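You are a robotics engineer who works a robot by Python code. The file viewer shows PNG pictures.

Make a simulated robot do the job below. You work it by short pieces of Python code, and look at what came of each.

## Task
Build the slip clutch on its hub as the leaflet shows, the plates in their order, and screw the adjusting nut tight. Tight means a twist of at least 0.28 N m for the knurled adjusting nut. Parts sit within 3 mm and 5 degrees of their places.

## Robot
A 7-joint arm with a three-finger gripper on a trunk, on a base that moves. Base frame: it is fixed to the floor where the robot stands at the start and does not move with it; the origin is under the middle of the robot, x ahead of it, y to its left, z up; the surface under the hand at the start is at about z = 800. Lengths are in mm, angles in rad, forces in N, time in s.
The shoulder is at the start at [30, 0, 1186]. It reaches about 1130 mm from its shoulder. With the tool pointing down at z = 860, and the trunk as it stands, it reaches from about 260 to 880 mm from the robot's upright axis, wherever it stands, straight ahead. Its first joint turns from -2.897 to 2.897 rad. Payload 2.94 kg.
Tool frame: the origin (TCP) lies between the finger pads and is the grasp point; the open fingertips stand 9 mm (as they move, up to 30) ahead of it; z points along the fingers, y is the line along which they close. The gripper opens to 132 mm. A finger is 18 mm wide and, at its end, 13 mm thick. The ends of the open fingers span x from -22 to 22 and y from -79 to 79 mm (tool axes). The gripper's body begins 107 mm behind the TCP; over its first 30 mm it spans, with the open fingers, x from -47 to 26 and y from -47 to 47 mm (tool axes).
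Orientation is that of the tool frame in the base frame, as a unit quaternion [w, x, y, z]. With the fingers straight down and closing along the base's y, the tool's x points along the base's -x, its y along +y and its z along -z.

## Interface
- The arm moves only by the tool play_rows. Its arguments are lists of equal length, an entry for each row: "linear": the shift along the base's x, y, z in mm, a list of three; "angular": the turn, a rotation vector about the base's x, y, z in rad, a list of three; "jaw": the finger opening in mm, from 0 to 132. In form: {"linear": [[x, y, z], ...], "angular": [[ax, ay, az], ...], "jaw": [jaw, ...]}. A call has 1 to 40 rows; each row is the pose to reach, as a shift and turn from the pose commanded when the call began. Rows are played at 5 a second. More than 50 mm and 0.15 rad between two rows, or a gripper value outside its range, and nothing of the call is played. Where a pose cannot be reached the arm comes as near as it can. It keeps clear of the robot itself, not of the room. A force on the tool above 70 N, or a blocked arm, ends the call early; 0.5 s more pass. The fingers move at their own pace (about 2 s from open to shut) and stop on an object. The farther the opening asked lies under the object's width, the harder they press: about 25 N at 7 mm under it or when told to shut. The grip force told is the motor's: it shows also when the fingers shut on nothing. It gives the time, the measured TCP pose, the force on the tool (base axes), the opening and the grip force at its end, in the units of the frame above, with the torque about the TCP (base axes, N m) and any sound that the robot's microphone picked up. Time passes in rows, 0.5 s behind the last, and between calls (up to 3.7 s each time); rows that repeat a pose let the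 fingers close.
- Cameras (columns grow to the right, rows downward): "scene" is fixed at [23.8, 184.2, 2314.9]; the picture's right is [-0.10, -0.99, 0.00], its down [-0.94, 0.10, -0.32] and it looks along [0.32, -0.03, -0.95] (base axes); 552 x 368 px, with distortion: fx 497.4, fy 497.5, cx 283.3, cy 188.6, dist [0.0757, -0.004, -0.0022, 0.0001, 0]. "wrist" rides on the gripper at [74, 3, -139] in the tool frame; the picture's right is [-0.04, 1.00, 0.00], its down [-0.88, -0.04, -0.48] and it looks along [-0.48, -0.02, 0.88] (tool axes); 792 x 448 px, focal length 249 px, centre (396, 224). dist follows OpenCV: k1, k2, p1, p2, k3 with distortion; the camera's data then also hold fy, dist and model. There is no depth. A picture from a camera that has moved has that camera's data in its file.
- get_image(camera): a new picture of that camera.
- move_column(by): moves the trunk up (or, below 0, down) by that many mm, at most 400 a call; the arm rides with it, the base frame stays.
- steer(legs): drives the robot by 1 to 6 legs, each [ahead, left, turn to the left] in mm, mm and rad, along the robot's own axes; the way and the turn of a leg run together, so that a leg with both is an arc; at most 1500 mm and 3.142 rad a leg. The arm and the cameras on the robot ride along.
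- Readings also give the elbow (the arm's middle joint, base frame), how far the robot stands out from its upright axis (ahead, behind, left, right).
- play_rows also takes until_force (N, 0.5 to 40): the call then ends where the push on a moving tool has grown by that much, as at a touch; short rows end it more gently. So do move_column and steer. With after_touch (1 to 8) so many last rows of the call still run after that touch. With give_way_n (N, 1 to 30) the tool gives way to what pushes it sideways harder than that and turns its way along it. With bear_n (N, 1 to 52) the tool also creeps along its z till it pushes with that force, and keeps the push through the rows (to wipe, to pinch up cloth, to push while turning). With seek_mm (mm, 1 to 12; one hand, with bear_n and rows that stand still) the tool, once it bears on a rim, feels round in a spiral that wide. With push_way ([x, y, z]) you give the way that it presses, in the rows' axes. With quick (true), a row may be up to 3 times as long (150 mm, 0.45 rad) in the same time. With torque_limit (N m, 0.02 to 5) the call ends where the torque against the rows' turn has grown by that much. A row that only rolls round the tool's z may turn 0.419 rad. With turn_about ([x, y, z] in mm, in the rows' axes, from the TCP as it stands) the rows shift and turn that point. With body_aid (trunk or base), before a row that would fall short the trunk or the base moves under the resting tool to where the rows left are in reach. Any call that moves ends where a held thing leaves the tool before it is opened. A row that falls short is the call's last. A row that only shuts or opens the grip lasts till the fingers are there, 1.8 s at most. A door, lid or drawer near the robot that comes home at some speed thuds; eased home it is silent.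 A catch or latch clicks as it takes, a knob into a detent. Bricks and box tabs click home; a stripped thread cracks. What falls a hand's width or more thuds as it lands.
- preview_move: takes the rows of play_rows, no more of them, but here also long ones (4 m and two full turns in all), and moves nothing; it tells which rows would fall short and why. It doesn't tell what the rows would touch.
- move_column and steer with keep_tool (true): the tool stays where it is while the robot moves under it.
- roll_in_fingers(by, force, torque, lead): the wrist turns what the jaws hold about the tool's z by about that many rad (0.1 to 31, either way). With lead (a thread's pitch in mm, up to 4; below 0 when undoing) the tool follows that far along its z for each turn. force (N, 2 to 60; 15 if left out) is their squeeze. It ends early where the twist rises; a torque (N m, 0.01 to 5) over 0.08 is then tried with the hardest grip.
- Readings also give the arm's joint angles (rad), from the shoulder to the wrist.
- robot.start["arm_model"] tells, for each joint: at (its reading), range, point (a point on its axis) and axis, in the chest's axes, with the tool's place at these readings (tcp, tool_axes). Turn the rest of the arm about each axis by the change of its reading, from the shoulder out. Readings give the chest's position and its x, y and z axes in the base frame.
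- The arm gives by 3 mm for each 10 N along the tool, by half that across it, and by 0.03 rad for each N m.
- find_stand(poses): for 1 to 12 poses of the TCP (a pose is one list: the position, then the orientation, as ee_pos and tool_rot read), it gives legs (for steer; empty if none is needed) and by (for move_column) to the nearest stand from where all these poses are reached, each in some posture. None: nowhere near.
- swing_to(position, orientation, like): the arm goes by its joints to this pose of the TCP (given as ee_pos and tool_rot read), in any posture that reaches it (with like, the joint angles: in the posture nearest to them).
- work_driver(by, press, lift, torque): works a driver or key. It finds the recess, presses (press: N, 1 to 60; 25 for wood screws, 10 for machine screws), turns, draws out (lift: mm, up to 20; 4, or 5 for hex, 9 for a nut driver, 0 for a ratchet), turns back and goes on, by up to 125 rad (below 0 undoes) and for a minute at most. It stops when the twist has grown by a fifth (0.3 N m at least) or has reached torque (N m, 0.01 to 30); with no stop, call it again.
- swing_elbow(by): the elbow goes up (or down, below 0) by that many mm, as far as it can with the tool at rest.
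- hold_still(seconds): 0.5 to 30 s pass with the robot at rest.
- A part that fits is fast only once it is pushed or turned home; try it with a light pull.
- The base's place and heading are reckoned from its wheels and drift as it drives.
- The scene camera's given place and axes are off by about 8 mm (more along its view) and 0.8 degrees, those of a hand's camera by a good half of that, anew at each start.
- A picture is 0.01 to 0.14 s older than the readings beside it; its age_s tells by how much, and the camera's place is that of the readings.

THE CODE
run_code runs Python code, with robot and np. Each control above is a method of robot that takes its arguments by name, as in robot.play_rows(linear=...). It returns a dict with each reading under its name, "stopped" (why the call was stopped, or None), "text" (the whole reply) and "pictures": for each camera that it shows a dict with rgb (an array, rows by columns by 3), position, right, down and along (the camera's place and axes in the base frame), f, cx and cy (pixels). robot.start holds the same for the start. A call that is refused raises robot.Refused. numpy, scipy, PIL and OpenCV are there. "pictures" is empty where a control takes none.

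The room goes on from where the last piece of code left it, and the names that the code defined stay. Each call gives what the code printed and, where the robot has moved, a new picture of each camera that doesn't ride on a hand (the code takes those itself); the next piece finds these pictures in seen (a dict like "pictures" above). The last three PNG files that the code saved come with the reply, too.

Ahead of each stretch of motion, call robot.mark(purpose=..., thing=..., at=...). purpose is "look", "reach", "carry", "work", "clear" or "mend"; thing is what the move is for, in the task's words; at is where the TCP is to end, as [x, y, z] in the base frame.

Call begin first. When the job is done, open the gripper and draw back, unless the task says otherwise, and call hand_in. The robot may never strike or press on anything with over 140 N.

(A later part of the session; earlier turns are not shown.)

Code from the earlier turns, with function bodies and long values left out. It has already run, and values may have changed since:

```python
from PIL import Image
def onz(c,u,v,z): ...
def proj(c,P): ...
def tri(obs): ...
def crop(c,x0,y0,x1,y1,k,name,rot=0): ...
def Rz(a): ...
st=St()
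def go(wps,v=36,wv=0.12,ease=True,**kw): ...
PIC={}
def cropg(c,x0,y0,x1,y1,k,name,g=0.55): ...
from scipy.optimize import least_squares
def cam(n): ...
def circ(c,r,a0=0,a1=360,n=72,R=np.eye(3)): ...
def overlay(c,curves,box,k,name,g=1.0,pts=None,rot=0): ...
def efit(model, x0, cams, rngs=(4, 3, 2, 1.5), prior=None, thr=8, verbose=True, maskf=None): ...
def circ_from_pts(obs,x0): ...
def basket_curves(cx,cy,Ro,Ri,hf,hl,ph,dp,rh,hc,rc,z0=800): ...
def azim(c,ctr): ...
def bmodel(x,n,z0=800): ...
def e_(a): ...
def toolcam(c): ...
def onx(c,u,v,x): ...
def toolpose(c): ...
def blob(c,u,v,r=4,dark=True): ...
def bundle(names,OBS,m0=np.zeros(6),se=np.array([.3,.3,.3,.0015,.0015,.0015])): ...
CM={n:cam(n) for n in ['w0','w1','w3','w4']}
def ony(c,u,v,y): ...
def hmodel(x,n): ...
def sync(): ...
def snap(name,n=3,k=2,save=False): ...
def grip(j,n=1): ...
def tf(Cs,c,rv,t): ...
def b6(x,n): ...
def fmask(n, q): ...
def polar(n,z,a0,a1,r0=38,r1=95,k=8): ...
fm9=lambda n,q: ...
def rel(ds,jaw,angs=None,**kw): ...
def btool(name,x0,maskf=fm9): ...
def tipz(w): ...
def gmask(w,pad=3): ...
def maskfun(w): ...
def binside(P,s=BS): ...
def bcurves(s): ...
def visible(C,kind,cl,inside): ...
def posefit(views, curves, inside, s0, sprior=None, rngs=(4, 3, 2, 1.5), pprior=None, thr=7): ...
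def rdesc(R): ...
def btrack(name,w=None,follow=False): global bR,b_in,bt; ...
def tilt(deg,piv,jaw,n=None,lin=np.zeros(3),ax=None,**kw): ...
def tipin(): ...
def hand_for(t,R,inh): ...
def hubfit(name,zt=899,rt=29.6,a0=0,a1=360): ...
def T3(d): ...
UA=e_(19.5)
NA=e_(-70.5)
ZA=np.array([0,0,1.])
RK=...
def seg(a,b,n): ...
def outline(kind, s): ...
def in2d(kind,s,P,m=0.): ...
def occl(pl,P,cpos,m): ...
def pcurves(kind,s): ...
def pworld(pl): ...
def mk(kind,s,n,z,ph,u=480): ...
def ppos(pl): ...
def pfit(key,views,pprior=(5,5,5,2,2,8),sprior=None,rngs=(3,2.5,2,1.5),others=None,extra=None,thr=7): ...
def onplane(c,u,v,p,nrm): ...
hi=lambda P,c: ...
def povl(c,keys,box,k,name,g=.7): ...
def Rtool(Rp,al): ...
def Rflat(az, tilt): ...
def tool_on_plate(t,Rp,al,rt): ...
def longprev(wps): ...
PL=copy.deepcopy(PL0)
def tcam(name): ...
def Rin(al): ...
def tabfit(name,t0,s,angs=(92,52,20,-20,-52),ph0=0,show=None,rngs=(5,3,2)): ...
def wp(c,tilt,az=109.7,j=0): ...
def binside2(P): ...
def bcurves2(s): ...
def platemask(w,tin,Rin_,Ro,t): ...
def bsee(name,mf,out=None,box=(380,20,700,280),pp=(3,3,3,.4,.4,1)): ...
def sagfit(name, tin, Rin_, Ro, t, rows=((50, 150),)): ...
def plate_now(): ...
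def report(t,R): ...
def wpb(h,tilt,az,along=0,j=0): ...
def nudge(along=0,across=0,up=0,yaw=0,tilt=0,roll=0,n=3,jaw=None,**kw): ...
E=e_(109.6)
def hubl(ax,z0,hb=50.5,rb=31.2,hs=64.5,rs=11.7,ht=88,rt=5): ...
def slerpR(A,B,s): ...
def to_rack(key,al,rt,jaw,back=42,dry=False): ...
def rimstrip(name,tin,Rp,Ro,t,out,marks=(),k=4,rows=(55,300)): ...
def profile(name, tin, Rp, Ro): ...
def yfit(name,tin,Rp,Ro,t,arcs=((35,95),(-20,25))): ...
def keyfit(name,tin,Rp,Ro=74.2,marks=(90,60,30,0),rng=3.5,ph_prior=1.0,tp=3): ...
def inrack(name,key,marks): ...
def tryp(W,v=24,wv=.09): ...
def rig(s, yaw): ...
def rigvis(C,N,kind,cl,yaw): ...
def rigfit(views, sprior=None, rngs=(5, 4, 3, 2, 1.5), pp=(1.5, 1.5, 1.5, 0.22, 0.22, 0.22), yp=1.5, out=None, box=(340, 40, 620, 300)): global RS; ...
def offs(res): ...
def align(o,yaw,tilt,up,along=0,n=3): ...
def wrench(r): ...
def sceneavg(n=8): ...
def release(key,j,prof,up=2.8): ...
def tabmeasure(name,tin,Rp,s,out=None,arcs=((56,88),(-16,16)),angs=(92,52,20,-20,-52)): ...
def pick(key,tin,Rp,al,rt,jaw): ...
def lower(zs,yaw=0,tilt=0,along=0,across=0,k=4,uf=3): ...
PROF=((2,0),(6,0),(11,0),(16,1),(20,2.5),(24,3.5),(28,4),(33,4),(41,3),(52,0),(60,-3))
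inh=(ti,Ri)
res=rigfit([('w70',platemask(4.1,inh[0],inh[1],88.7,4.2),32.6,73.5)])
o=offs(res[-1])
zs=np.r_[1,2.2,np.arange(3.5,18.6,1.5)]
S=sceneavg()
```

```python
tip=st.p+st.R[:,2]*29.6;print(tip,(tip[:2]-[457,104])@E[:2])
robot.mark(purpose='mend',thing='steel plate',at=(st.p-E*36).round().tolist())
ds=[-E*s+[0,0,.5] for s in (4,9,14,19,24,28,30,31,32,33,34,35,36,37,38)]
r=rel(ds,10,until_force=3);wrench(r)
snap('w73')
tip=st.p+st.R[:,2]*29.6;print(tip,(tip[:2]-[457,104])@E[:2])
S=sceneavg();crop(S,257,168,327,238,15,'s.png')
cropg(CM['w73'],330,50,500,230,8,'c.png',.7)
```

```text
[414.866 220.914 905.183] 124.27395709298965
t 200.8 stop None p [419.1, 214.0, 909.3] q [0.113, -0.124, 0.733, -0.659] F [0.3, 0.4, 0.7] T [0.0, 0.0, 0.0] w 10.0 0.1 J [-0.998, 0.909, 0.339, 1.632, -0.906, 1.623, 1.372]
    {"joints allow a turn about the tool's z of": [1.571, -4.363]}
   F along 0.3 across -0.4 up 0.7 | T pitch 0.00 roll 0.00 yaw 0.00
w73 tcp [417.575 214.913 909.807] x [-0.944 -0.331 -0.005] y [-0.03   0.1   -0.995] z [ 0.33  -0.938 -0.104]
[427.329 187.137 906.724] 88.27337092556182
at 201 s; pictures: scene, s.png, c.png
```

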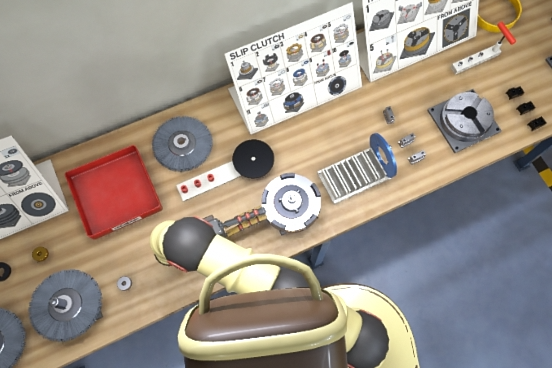

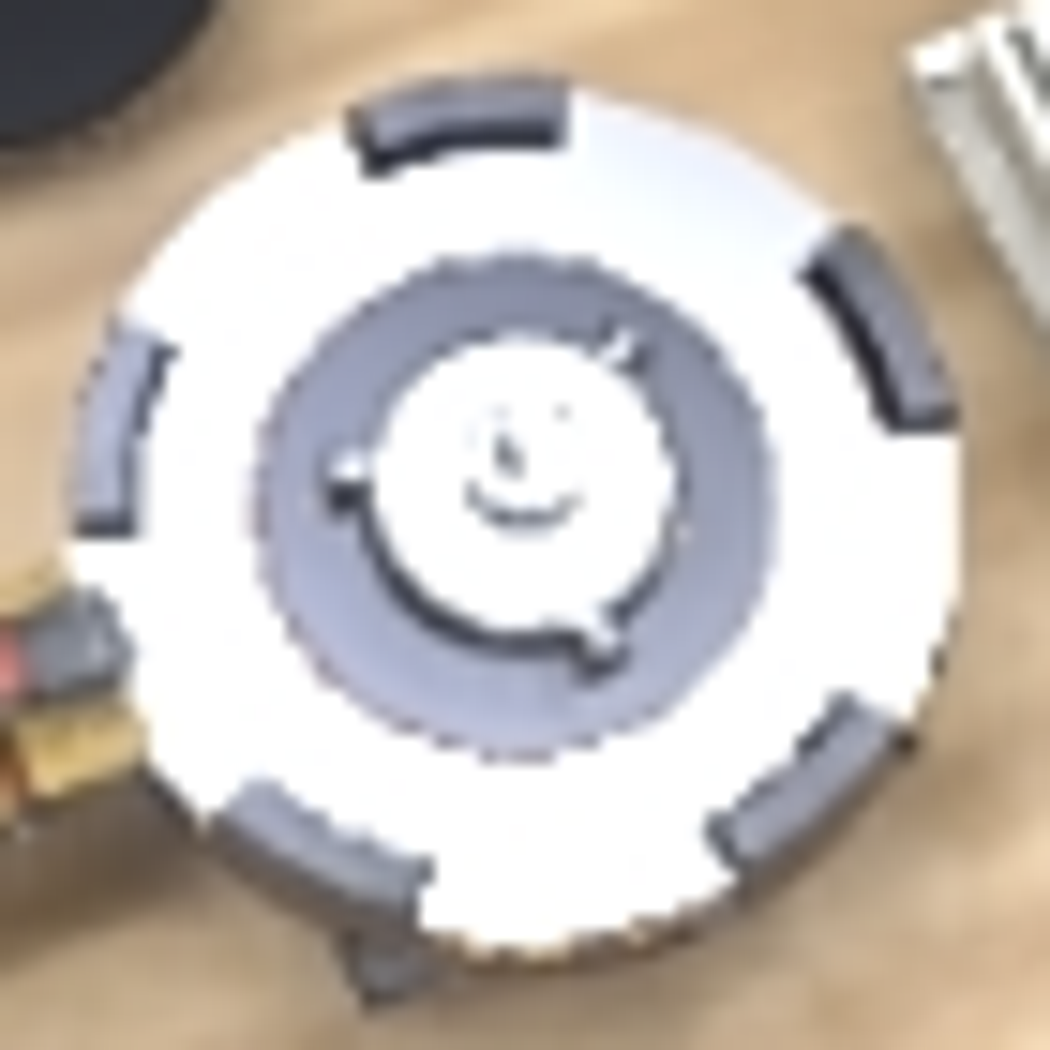

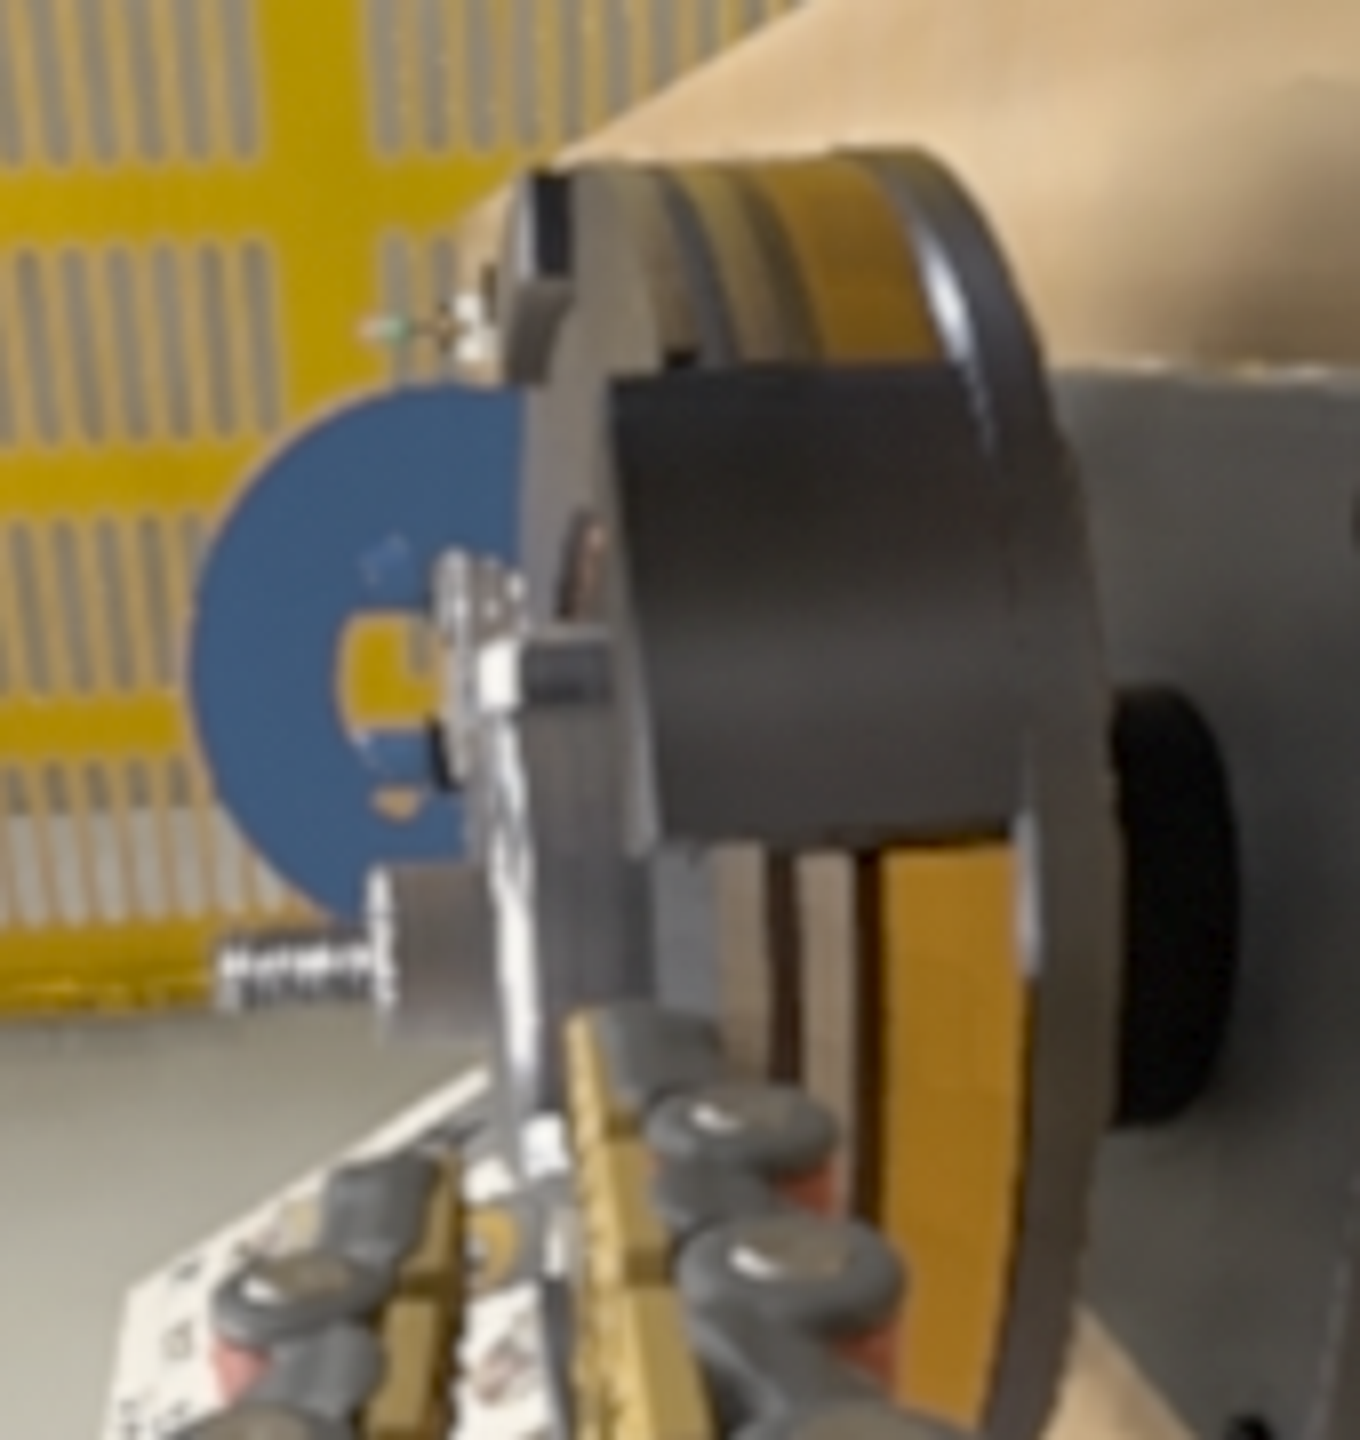

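```python
del PL['s2']
# pin tips
P=tri([(CM['w67'],(686/2-.25,347/2-.25)),(CM['w68'],(692/2-.25,346/2-.25)),(CM['w57'],(622/2-.25,348/2-.25))]) if False else None
for n,uv in (('w67',(686,347)),('w68',(692,346)),('w57',(622,348))):
    for nn in (388,390,392,394):
        p=onplane(CM[n],uv[0]/2-.25,uv[1]/2-.25,NA*nn,NA) if False else None
ims=[]
for n in ['w29','w57','w67']:
    u=proj(CM[n],PL['bl']['t'][None])[0].astype(int)
    cropg(CM[n],u[0]-45,u[1]-85,u[0]+25,u[1]+70,8,'tmp.png',.7);ims.append(np.array(Image.open('tmp.png')))
Image.fromarray(np.hstack(ims)).save('b.png')
S=sceneavg(12);crop(S,360,125,410,185,18,'s.png')
```

```text
(key, views, pprior=(5, 5, 5, 2, 2, 8), sprior=None, rngs=(3, 2.5, 2, 1.5), others=None, extra=None, thr=7)
at 201 s; pictures: tmp.png, b.png, s.png
```

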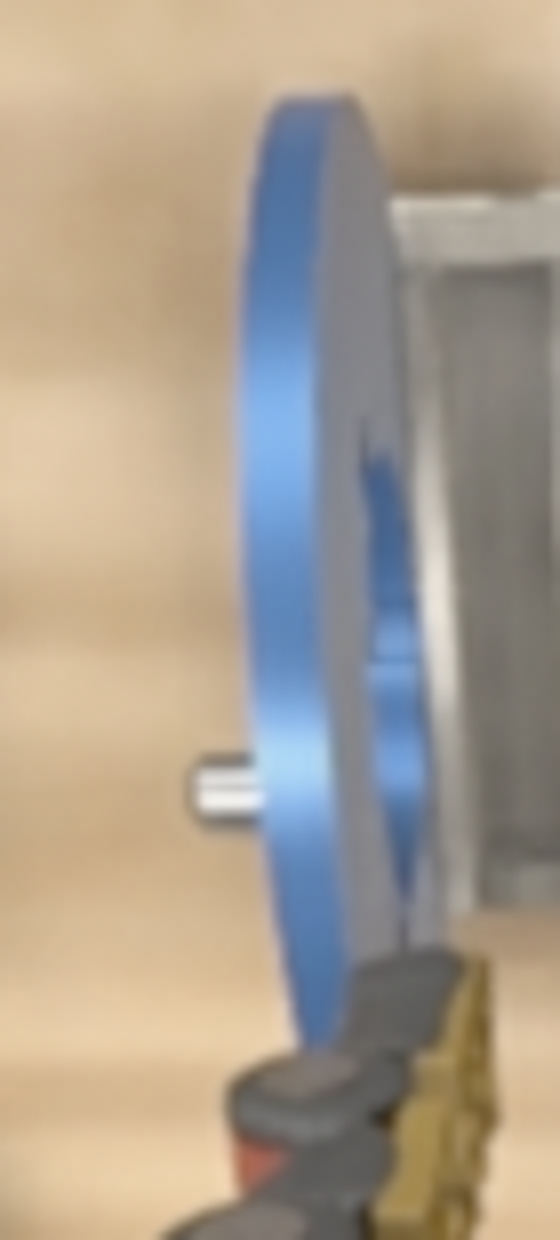

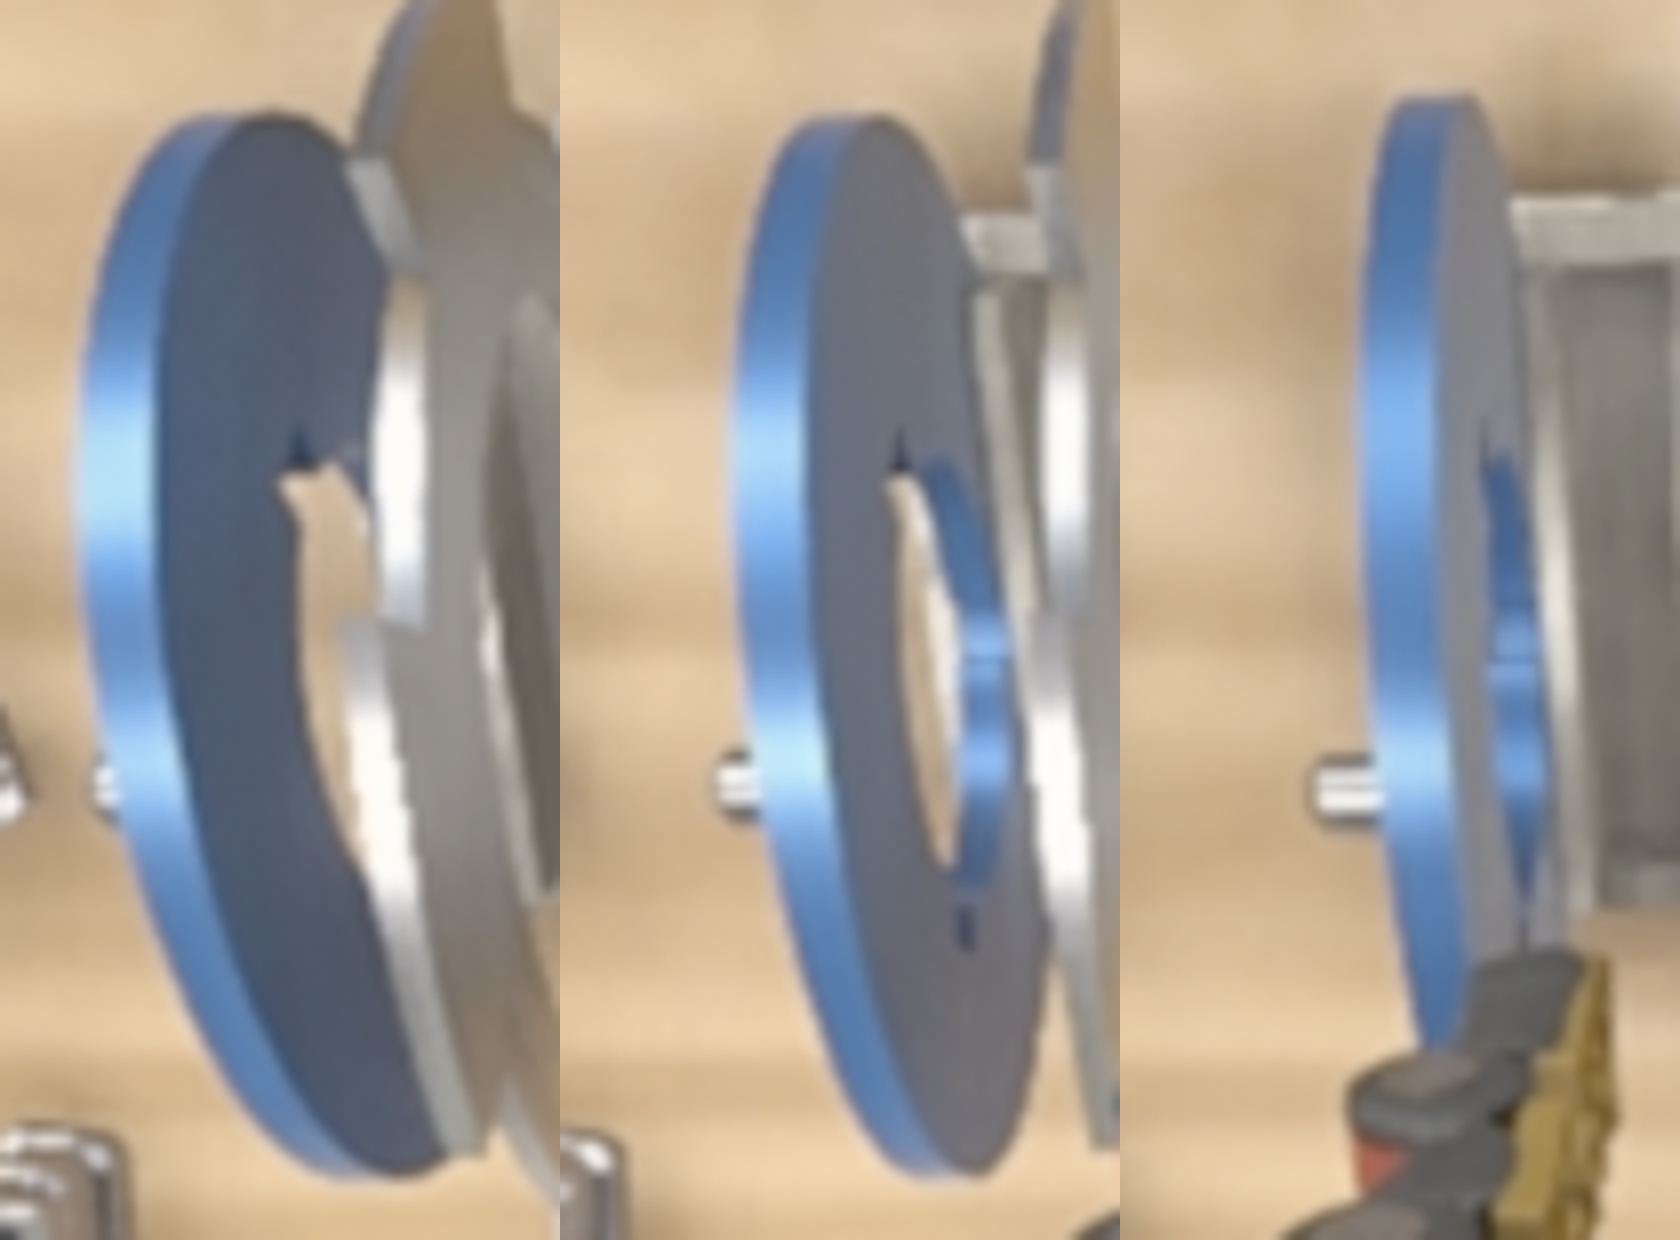

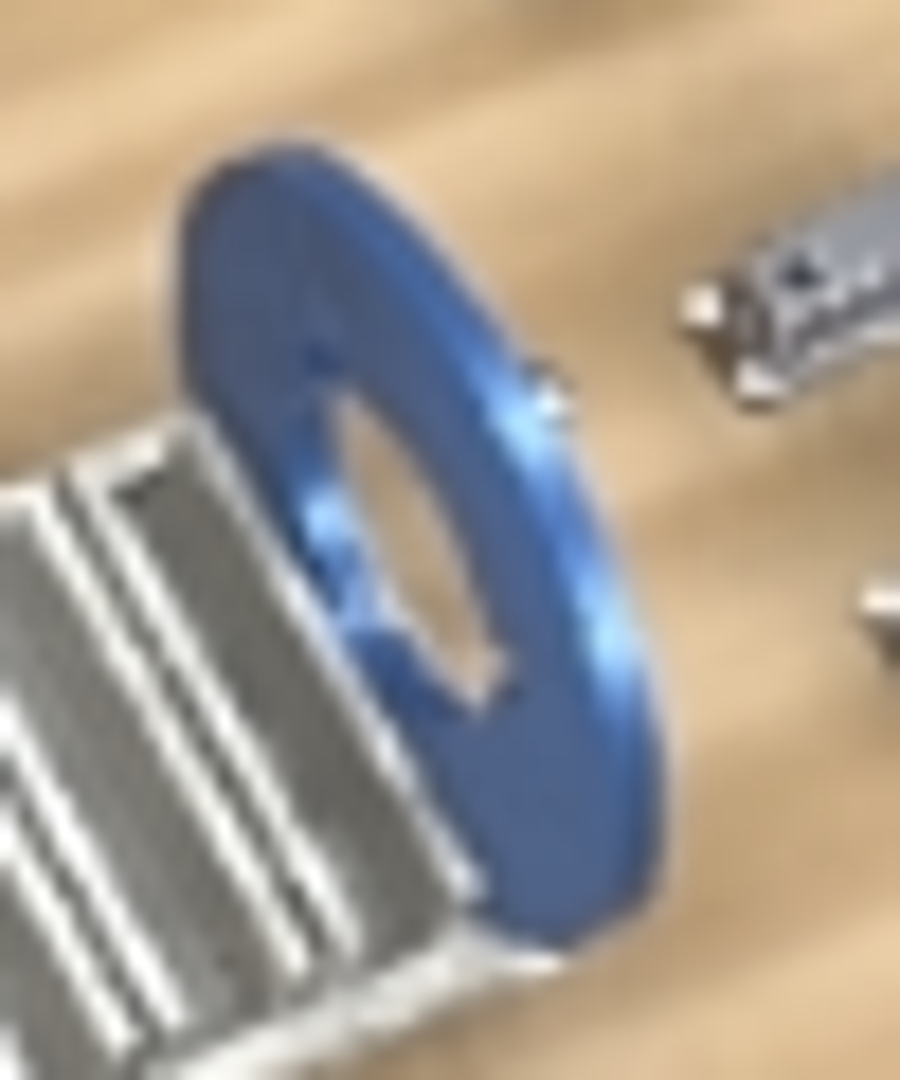

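```python
import copy
BL0=dict(kind='key',s=np.array([74.5,41.5,6.2,32.8,8.0]),t=PL['bl']['t'].copy(),R=RK@Rz(60))
s2old=dict(kind='tab',s=np.array([88.7,74.6,20.1,53.6,4.2]),t=np.array([566.894,-161.703,893.8]),R=RK.copy())
for n,w in (('w29',22),('w57',4),('w67',22),('w68',4)):
    PL['bl']=copy.deepcopy(BL0)
    ex=(lambda Wp,c:~occl(s2old,Wp,c['position'],-3.)&(Wp[:,2]>852)) 
    pfit('bl',[(CM[n],maskfun(w))],pprior=(2,2,2,.5,.5,6),others=[],extra=ex)
    if n in('w29','w57'):
        u=proj(CM[n],PL['bl']['t'][None])[0].astype(int);povl(CM[n],['bl'],(u[0]-45,u[1]-85,u[0]+25,u[1]+70),9,n+'o.png')
PL['bl']=copy.deepcopy(BL0)
pfit('bl',[(CM['w57'],maskfun(4))],pprior=(2,2,2,.5,.5,6),sprior=[1,2,1,1,.5],others=[],extra=ex)
for n,uv in (('w67',(686,347)),('w68',(692,346)),('w57',(622,348))):
    for nn in (390,392,394,396):
        p=onplane(CM[n],uv[0]/2-.25,uv[1]/2-.25,NA*nn,NA);d=RK.T@(p-BL0['t']);print(n,nn,np.round(d,1),round(np.degrees(np.arctan2(d[1],d[0])),1))
```

```text
bl u 479.3 n 377.6 z 881.2 lean 0.40 yaw 0.15 ph 60.2 [74.5 41.5  6.2 32.8  8. ] n 151 med 0.08 sd [0.23 0.27 0.17 0.1  0.11 0.61]
bl u 479.8 n 376.3 z 880.1 lean 0.19 yaw 0.15 ph 60.5 [74.5 41.5  6.2 32.8  8. ] n 210 med 0.12 sd [0.26 0.29 0.09 0.07 0.06 0.86]
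bl u 479.1 n 377.1 z 877.7 lean 0.25 yaw -0.01 ph 62.9 [74.5 41.5  6.2 32.8  8. ] n 127 med 0.15 sd [0.9  1.52 0.23 0.1  0.12 1.86]
bl u 478.2 n 376.8 z 878.2 lean 0.25 yaw -0.00 ph 63.4 [74.5 41.5  6.2 32.8  8. ] n 138 med 0.13 sd [0.8  1.31 0.18 0.09 0.09 1.73]
bl u 479.4 n 375.9 z 881.4 lean 0.20 yaw 0.14 ph 60.2 [74.232 40.577  5.5   33.128  7.859] n 213 med 0.1 sd [1.42 1.47 0.49 0.07 0.06 0.7 ]
w67 390 [62.1  5.3 13.6] 4.9
w67 392 [53.2  2.6 15.6] 2.8
w67 394 [44.4 -0.2 17.6] -0.2
w67 396 [35.6 -2.9 19.6] -4.6
w68 390 [59.7  5.  13.6] 4.7
w68 392 [50.5  2.2 15.6] 2.5
w68 394 [41.3 -0.5 17.6] -0.8
w68 396 [32.1 -3.3 19.6] -5.8
w57 390 [56.4  2.9 13.6] 2.9
w57 392 [50.9  1.2 15.6] 1.4
w57 394 [45.3 -0.4 17.6] -0.5
w57 396 [39.8 -2.1 19.6] -3.0
at 201 s; pictures: w29o.png, w57o.png
```

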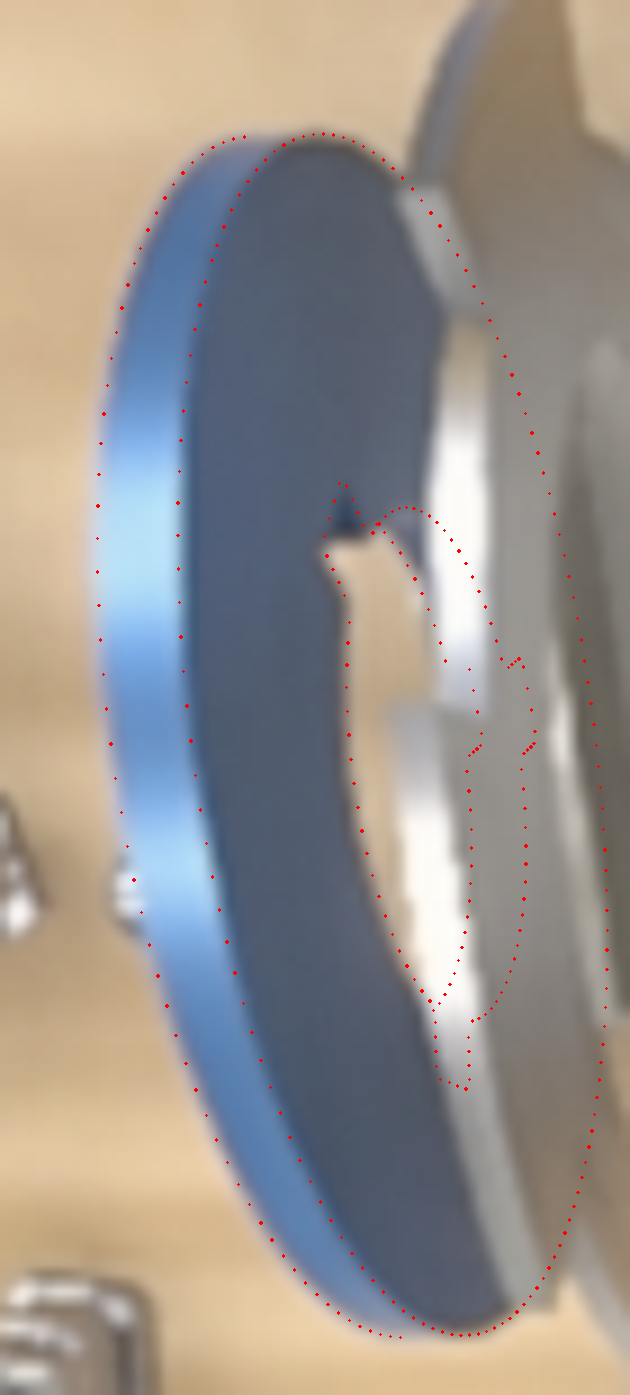

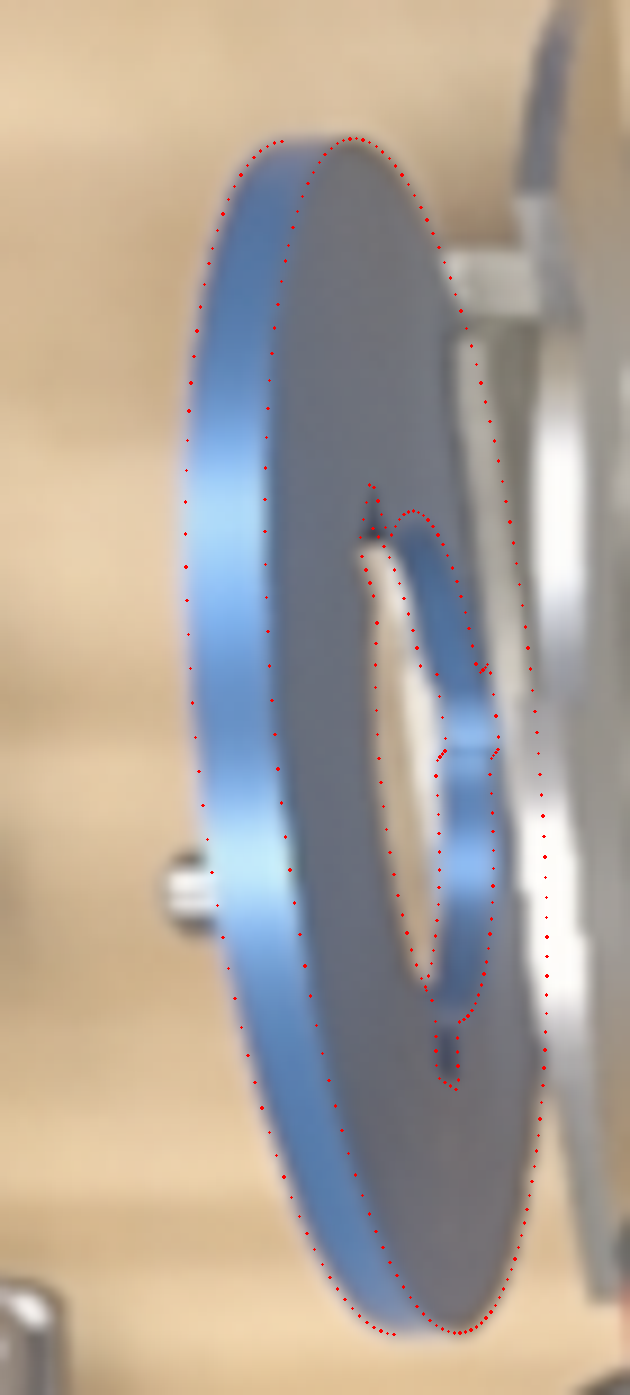

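```python
SC=seen['scene'] if 'seen' in globals() and 'scene' in seen else S
for nm,(b,t) in dict(l=((249,133),(225,55)),r=((361,88),(351,3))).items():
    pb=onz(S,b[0],b[1],800.5);pt=onplane(S,t[0],t[1],pb,NA)
    print(nm,'bottom u,n',pb@UA,pb@NA,'top',pt@UA,pt@NA,pt[2])
pb=onz(CM['w61'],178/2,507/2,800.5);pt=onplane(CM['w61'],143/2,803/2,pb,NA);print('chuck leaflet',pb@UA,pb@NA,pt@UA,pt[2])
PL['bl']=dict(kind='key',s=np.array([74.3,41.2,6.0,33.0,8.0]),t=UA*479.8+NA*376.4+ZA*882.0,R=RK@Rz(-59.8))
pg,Rg=tool_on_plate(PL['bl']['t'],PL['bl']['R'],30.1,77);print(pg,pg@UA,Rg)
for b in (107,150,200,250,300,350):
    q=pg-Rg[:,2]*b-Rg[:,0]*55;print(b,round(q@UA),round(q[2]))
to_rack('bl',30.1,77,26,dry=True)
print(robot.start['arm_model'])
```

```text
l bottom u,n 778.4719644098432 37.32348282107671 top 899.3876520604531 37.32348282107667 1084.868087536098
r bottom u,n 767.3346946978883 454.38261980319965 top 915.5628651910165 454.3826198031996 1062.8573518091873
chuck leaflet 770.7338751027173 942.7493692083453 927.0466777722125 1069.7427460394576
[ 613.886 -181.915  948.885] 517.9503174692953 [[-0.819 -0.334 -0.467]
 [-0.29   0.943 -0.165]
 [ 0.495  0.    -0.869]]
107 619 1015
150 640 1052
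200 665 1095
250 690 1139
300 714 1182
350 739 1226
every row is in reach
{'at': [-0.41783, -0.12793, 0.24801, 1.90782, 0.0, 1.11212, 0.41783], 'range': [[-2.86234, 2.86234], [-1.46608, 2.05949], [-0.45379, 1.65806], [0.03491, 2.56563], [-2.86234, 2.86234], [-2.00713, 2.00713], [-3.00197, 3.00197]], 'point': [[27.3, -1.9, -176.9], [26.8, -2.3, 1.1], [0.1, -14.3, 222.8], [61.7, 12.9, 440.1], [186.9, 68.5, 419.5], [417.4, 171.0, 296.5], [417.7, 171.2, 226.5]], 'axis': [[0.0027, 0.0019, -1.0], [-0.4058, 0.9139, 0.0007], [-0.4058, 0.9139, 0.0007], [-0.4058, 0.9139, 0.0007], [0.8214, 0.365, -0.4383], [-0.4058, 0.914, 0.0007], [0.0043, 0.0027, -1.0]], 'slides': [False, False, False, False, False, False, False], 'tcp': [418.6, 171.7, 28.5], 'tool_axes': [[-1.0, 0.0, -0.0043], [0.0, 1.0, 0.0027], [0.0043, 0.0027, -1.0]]}
at 201 s; pictures: scene
```

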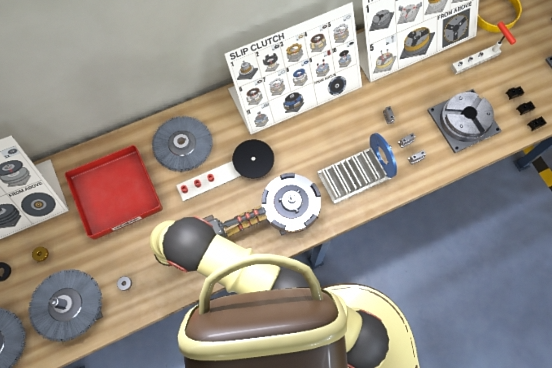

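```python
pg,Rg=tool_on_plate(PL['bl']['t'],PL['bl']['R'],30.1,73);pre=pg-Rg[:,2]*46
w=[(st.p+E*7+[0,0,30],slerpR(st.R,Rg,.05),26),([440,150,1005],slerpR(st.R,Rg,.4),26),(np.r_[(pre[:2]+NA[:2]*-70),1030],slerpR(st.R,Rg,.85),26),(pre,Rg,26)]
n,tx=tryp(w,38,.12);print(n,tx,pre);assert 'every' in tx
robot.mark(purpose='reach',thing='blue pressure plate',at=pg.round().tolist())
go(w,v=38,wv=.12)
snap('w74',save=True)
ti,Ri=inrack('w74','bl',0);print(ti,Ri)
ti,Ri=yfit('w74',ti,Ri,74.3,8,arcs=((40,110),(-20,25)))
print(ti,Ri)
def blmodel(ti,Ri,pr=48,ph=12):
    L=[circ([0,0,z],74.3,-180,180,200)@Ri.T+ti for z in(-4,4)]
    for a in (60,180,300):
        L+=[circ(pr*e_(a)+[0,0,z],4.5)@Ri.T+ti for z in(4,4+ph)]
    return L
overlay(tcam('w74'),blmodel(ti,Ri),(355,55,425,290),6,'t.png',.8)
```

```text
18 every row is in reach [ 633.502 -174.969  985.367]
t 205.6 stop None p [634.3, -176.8, 984.3] q [-0.254, -0.163, 0.952, -0.044] F [-0.9, 0.2, 0.2] T [-0.02, -0.01, 0.0] w 25.8 0.1 J [0.18, 0.848, 0.051, 1.258, -0.253, 1.445, -0.429]
    {"joints allow a turn about the tool's z of": [3.316, -2.443]}
w74 tcp [ 635.462 -177.031  984.53 ] x [-0.816 -0.29   0.5  ] y [-0.335  0.942 -0.002] z [-0.47  -0.169 -0.866]
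[  0.833   2.856 118.846] [[-0.497  0.868  0.001]
 [-0.002 -0.    -1.   ]
 [-0.868 -0.497  0.002]]
fit [0.722 0.298 0.065 7.511] n 80 med 0.09 sd [0.151 0.149 0.058 0.073]
[  0.833   3.578 118.846] [[-0.497  0.868  0.002]
 [ 0.002  0.003 -1.   ]
 [-0.868 -0.497 -0.003]]
at 206 s; pictures: scene, w74.png, t.png
```

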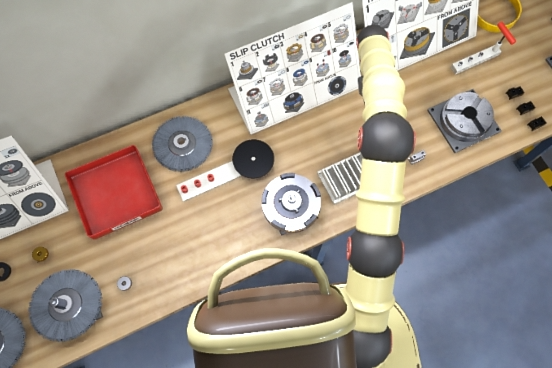

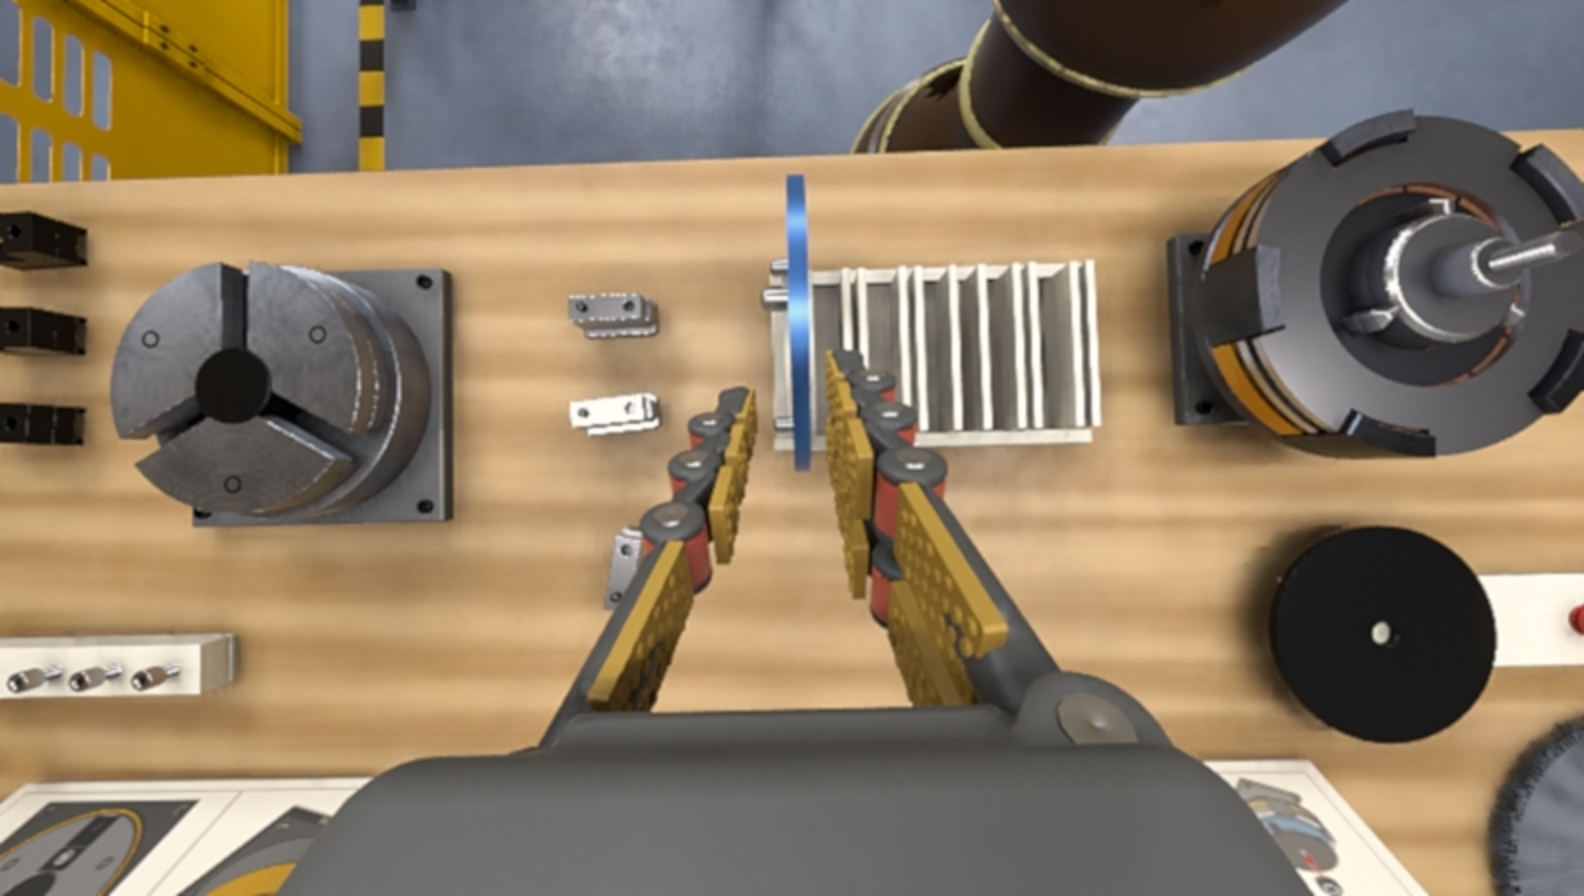

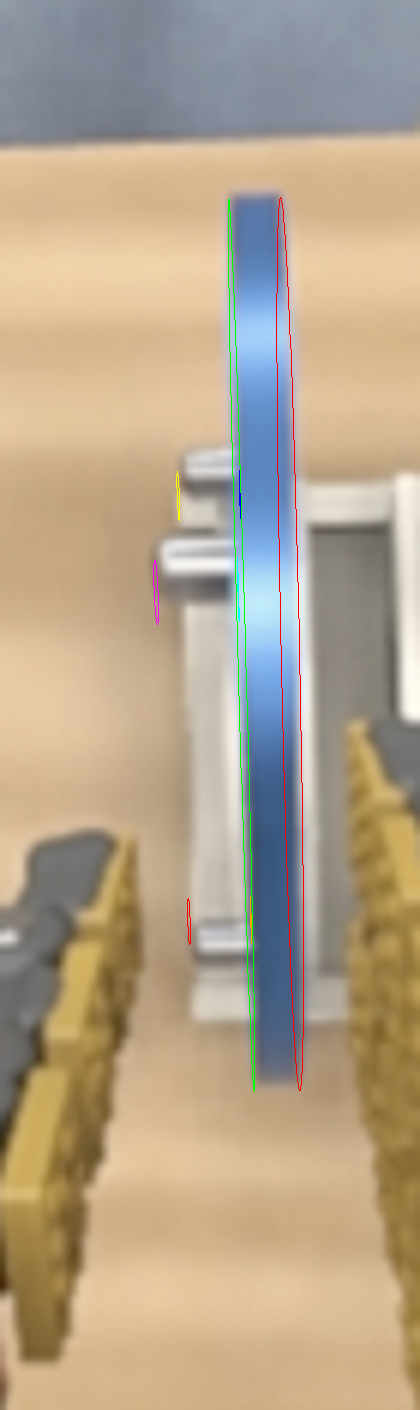

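```python
def sil(c2,r,cl,z0,z1,n=6):
    d=cl[:2]-c2[:2];D=np.linalg.norm(d);a=np.degrees(np.arctan2(d[1],d[0]));b=np.degrees(np.arccos(r/D))
    return [np.r_[c2[:2],0]+r*e_(a+s*b)+np.linspace(z0,z1,n)[:,None]*ZA for s in(-1,1)]
def blfit(name,ti,Ri,pr=54,prior=(3,3,2,4,.7),out=None,pins=(60,180,300),rngs=(4,3,2,1.5),maskf=None):
    c=tcam(name)
    def model(x,n):
        R=Ri@Rz(x[2]);t=ti+[x[0],0,x[1]];cl=R.T@(c['position']-t)
        L=sil(np.zeros(3),74.3,cl,-2.5,2.5)
        for a in pins: L+=sil(x[3]*e_(a),x[4],cl,7,12.5)
        return [C@R.T+t for C in L]
    x=efit(model,[0,0,0,pr,4.3],{name:c},rngs=rngs,prior=prior,thr=5,maskf=maskf)
    if out: overlay(c,model(x,0),(355,55,425,290),6,out,.8)
    return ti+[x[0],0,x[1]],Ri@Rz(x[2]),x[3],x[4]
t2,R2,pr,rp=blfit('w74',ti,Ri,out='t.png');print(t2,R2,pr,rp)
print(RK.T@(st.R@R2), (st.p+st.R@t2)@UA,(st.p+st.R@t2)[2])
```

```text
fit [ 0.647  2.485 -1.349 56.94   4.402] n 46 med 0.11 sd [0.129 0.552 0.093 0.197 0.077]
[  1.481   3.578 121.331] [[-0.518  0.856  0.002]
 [ 0.002  0.003 -1.   ]
 [-0.856 -0.518 -0.003]] 56.940111671770566 4.401688271015858
[[ 0.483  0.876  0.005]
 [-0.876  0.483 -0.002]
 [-0.004 -0.004  1.   ]] 477.9964622063714 880.1700273557499
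at 206 s; pictures: t.png
```

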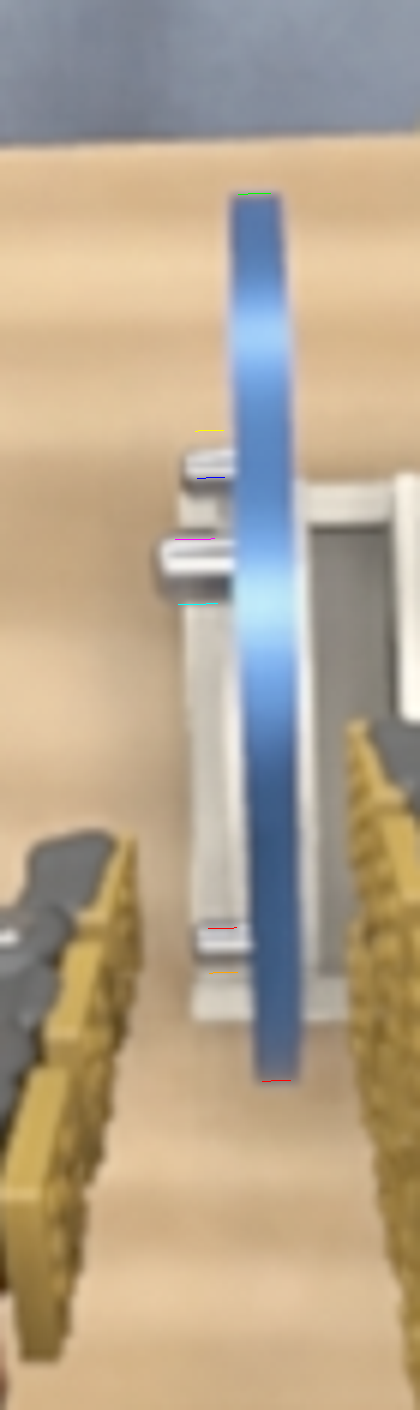

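```python
def blman(name,ti,Ri,obs,pr=None,k=6,y0=55):
    c=tcam(name)
    def pred(x):
        R=Ri@Rz(x[2]);t=ti+[x[0],0,x[1]];cl=R.T@(c['position']-t)
        o={}
        o['rim']=sorted(proj(c,C@R.T+t)[0,1] for C in sil(np.zeros(3),74.3,cl,0,0,1))
        for a in (60,180,300): o[a]=sorted(proj(c,C@R.T+t)[0,1] for C in sil(x[3]*e_(a),x[4],cl,10,10,1))
        return o
    def res(x):
        o=pred(x);return np.r_[np.concatenate([np.array(o[a])-(np.array(obs[a])/k+y0-.5) for a in obs])/.3,x[:3]/[3,3,2],(x[3]-(pr or 52))/(.3 if pr else 5),(x[4]-4.3)/.7]
    so=least_squares(res,[0,0,0,52,4.3]);x=so.x;print(x,np.round(so.fun*.3,2),np.sqrt(np.diag(np.linalg.inv(so.jac.T@so.jac))))
    return ti+[x[0],0,x[1]],Ri@Rz(x[2]),x[3]
im=PIC['w74']['rgb'].astype(float)
for nm,cols,rows in(('p180',(388,392),(126,141)),('p60',(384,390),(140,160)),('p300',(390,395),(205,220))):
    print(nm,rows[0],np.round(im[rows[0]:rows[1],cols[0]:cols[1]].mean(1)@[1,0,-1]).astype(int),np.round(im[rows[0]:rows[1],cols[0]:cols[1]].mean((1,2))).astype(int))
t2,R2,pr=blman('w74',ti,Ri,{'rim':(193,1081),180:(447,493),60:(534,602),300:(920,966)})
print(t2,RK.T@(st.R@R2), (st.p+st.R@t2)@UA,(st.p+st.R@t2)[2])
```

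```text
p180 126 [76 73 62 40 15  2  2  4  6  6  7 10 14 17 18] [179 178 173 171 199 202 184 208 156  95  90 113 151 176 181]
p60 140 [29 29 27 21 12  4  0  2  6  7  6  6  8 11 15 20 26 29 31 31] [188 185 163 109 142 218 198 174 233 236 168 103  89  95 103 131 170 178
 173 171]
p300 205 [21 20 17 10  1 -3  0  5  8 11 15 19 21 21 21] [172 175 167 138 154 179 184 210 152  95 104 137 159 156 171]
[ 0.689  1.976  0.211 54.27   4.514] [ 0.09  0.19 -0.25  0.16  0.13 -0.21 -0.06 -0.05  0.07  0.2   0.03  0.14
  0.09] [0.202 0.683 0.166 0.254 0.121]
[  1.523   3.578 120.822] [[ 0.506  0.862  0.005]
 [-0.862  0.506 -0.002]
 [-0.004 -0.004  1.   ]] 478.2144540431547 880.6321032349558
at 206 s; pictures: none, as the robot has not moved
```

```python
tin=pick('bl',t2,R2,30.1,73.5,26);wrench(st.r)
snap('w75',save=True)
ti,Ri=yfit('w75',tin,Rin(30.1),74.3,8,arcs=((40,110),(-20,15)))
overlay(tcam('w75'),blmodel(ti,Ri,54.3,11),(355,55,425,290),6,'t.png',.8)
```

```text
t 207.1 stop None p [610.4, -181.7, 943.6] q [-0.25, -0.164, 0.953, -0.046] F [-0.2, 0.3, -0.1] T [0.01, 0.01, -0.05] w 25.8 0.0 J [0.192, 0.819, 0.105, 1.346, -0.264, 1.328, -0.408]
    {"joints allow a turn about the tool's z of": [3.316, -2.443]}
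t 208.0 stop None p [609.5, -181.5, 944.0] q [-0.251, -0.164, 0.953, -0.045] F [0.3, -0.6, -0.6] T [0.02, 0.0, 0.05] w 8.2 24.9 J [0.192, 0.82, 0.105, 1.344, -0.264, 1.33, -0.41]
    {'mean force': [0.25, -0.42, 0.19], "joints allow a turn about the tool's z of": [3.316, -2.443]}
in tool [ 0.198 -0.715 72.035]
t 210.6 stop None p [609.2, -182.7, 993.4] q [-0.247, -0.164, 0.954, -0.044] F [-0.5, 0.0, -9.5] T [0.14, -0.28, 0.03] w 8.2 24.4 J [0.195, 0.759, 0.084, 1.353, -0.257, 1.391, -0.431]
    {"joints allow a turn about the tool's z of": [3.316, -2.443]}
   F along 0.2 across 0.5 up -9.5 | T pitch 0.04 roll -0.31 yaw 0.03
w75 tcp [ 609.651 -181.181  993.179] x [-0.823 -0.29   0.488] y [-0.335  0.942 -0.005] z [-0.458 -0.167 -0.873]
fit [-0.587  0.363 -0.018  7.613] n 83 med 0.1 sd [0.147 0.149 0.043 0.061]
at 211 s; pictures: scene, w75.png, t.png
```

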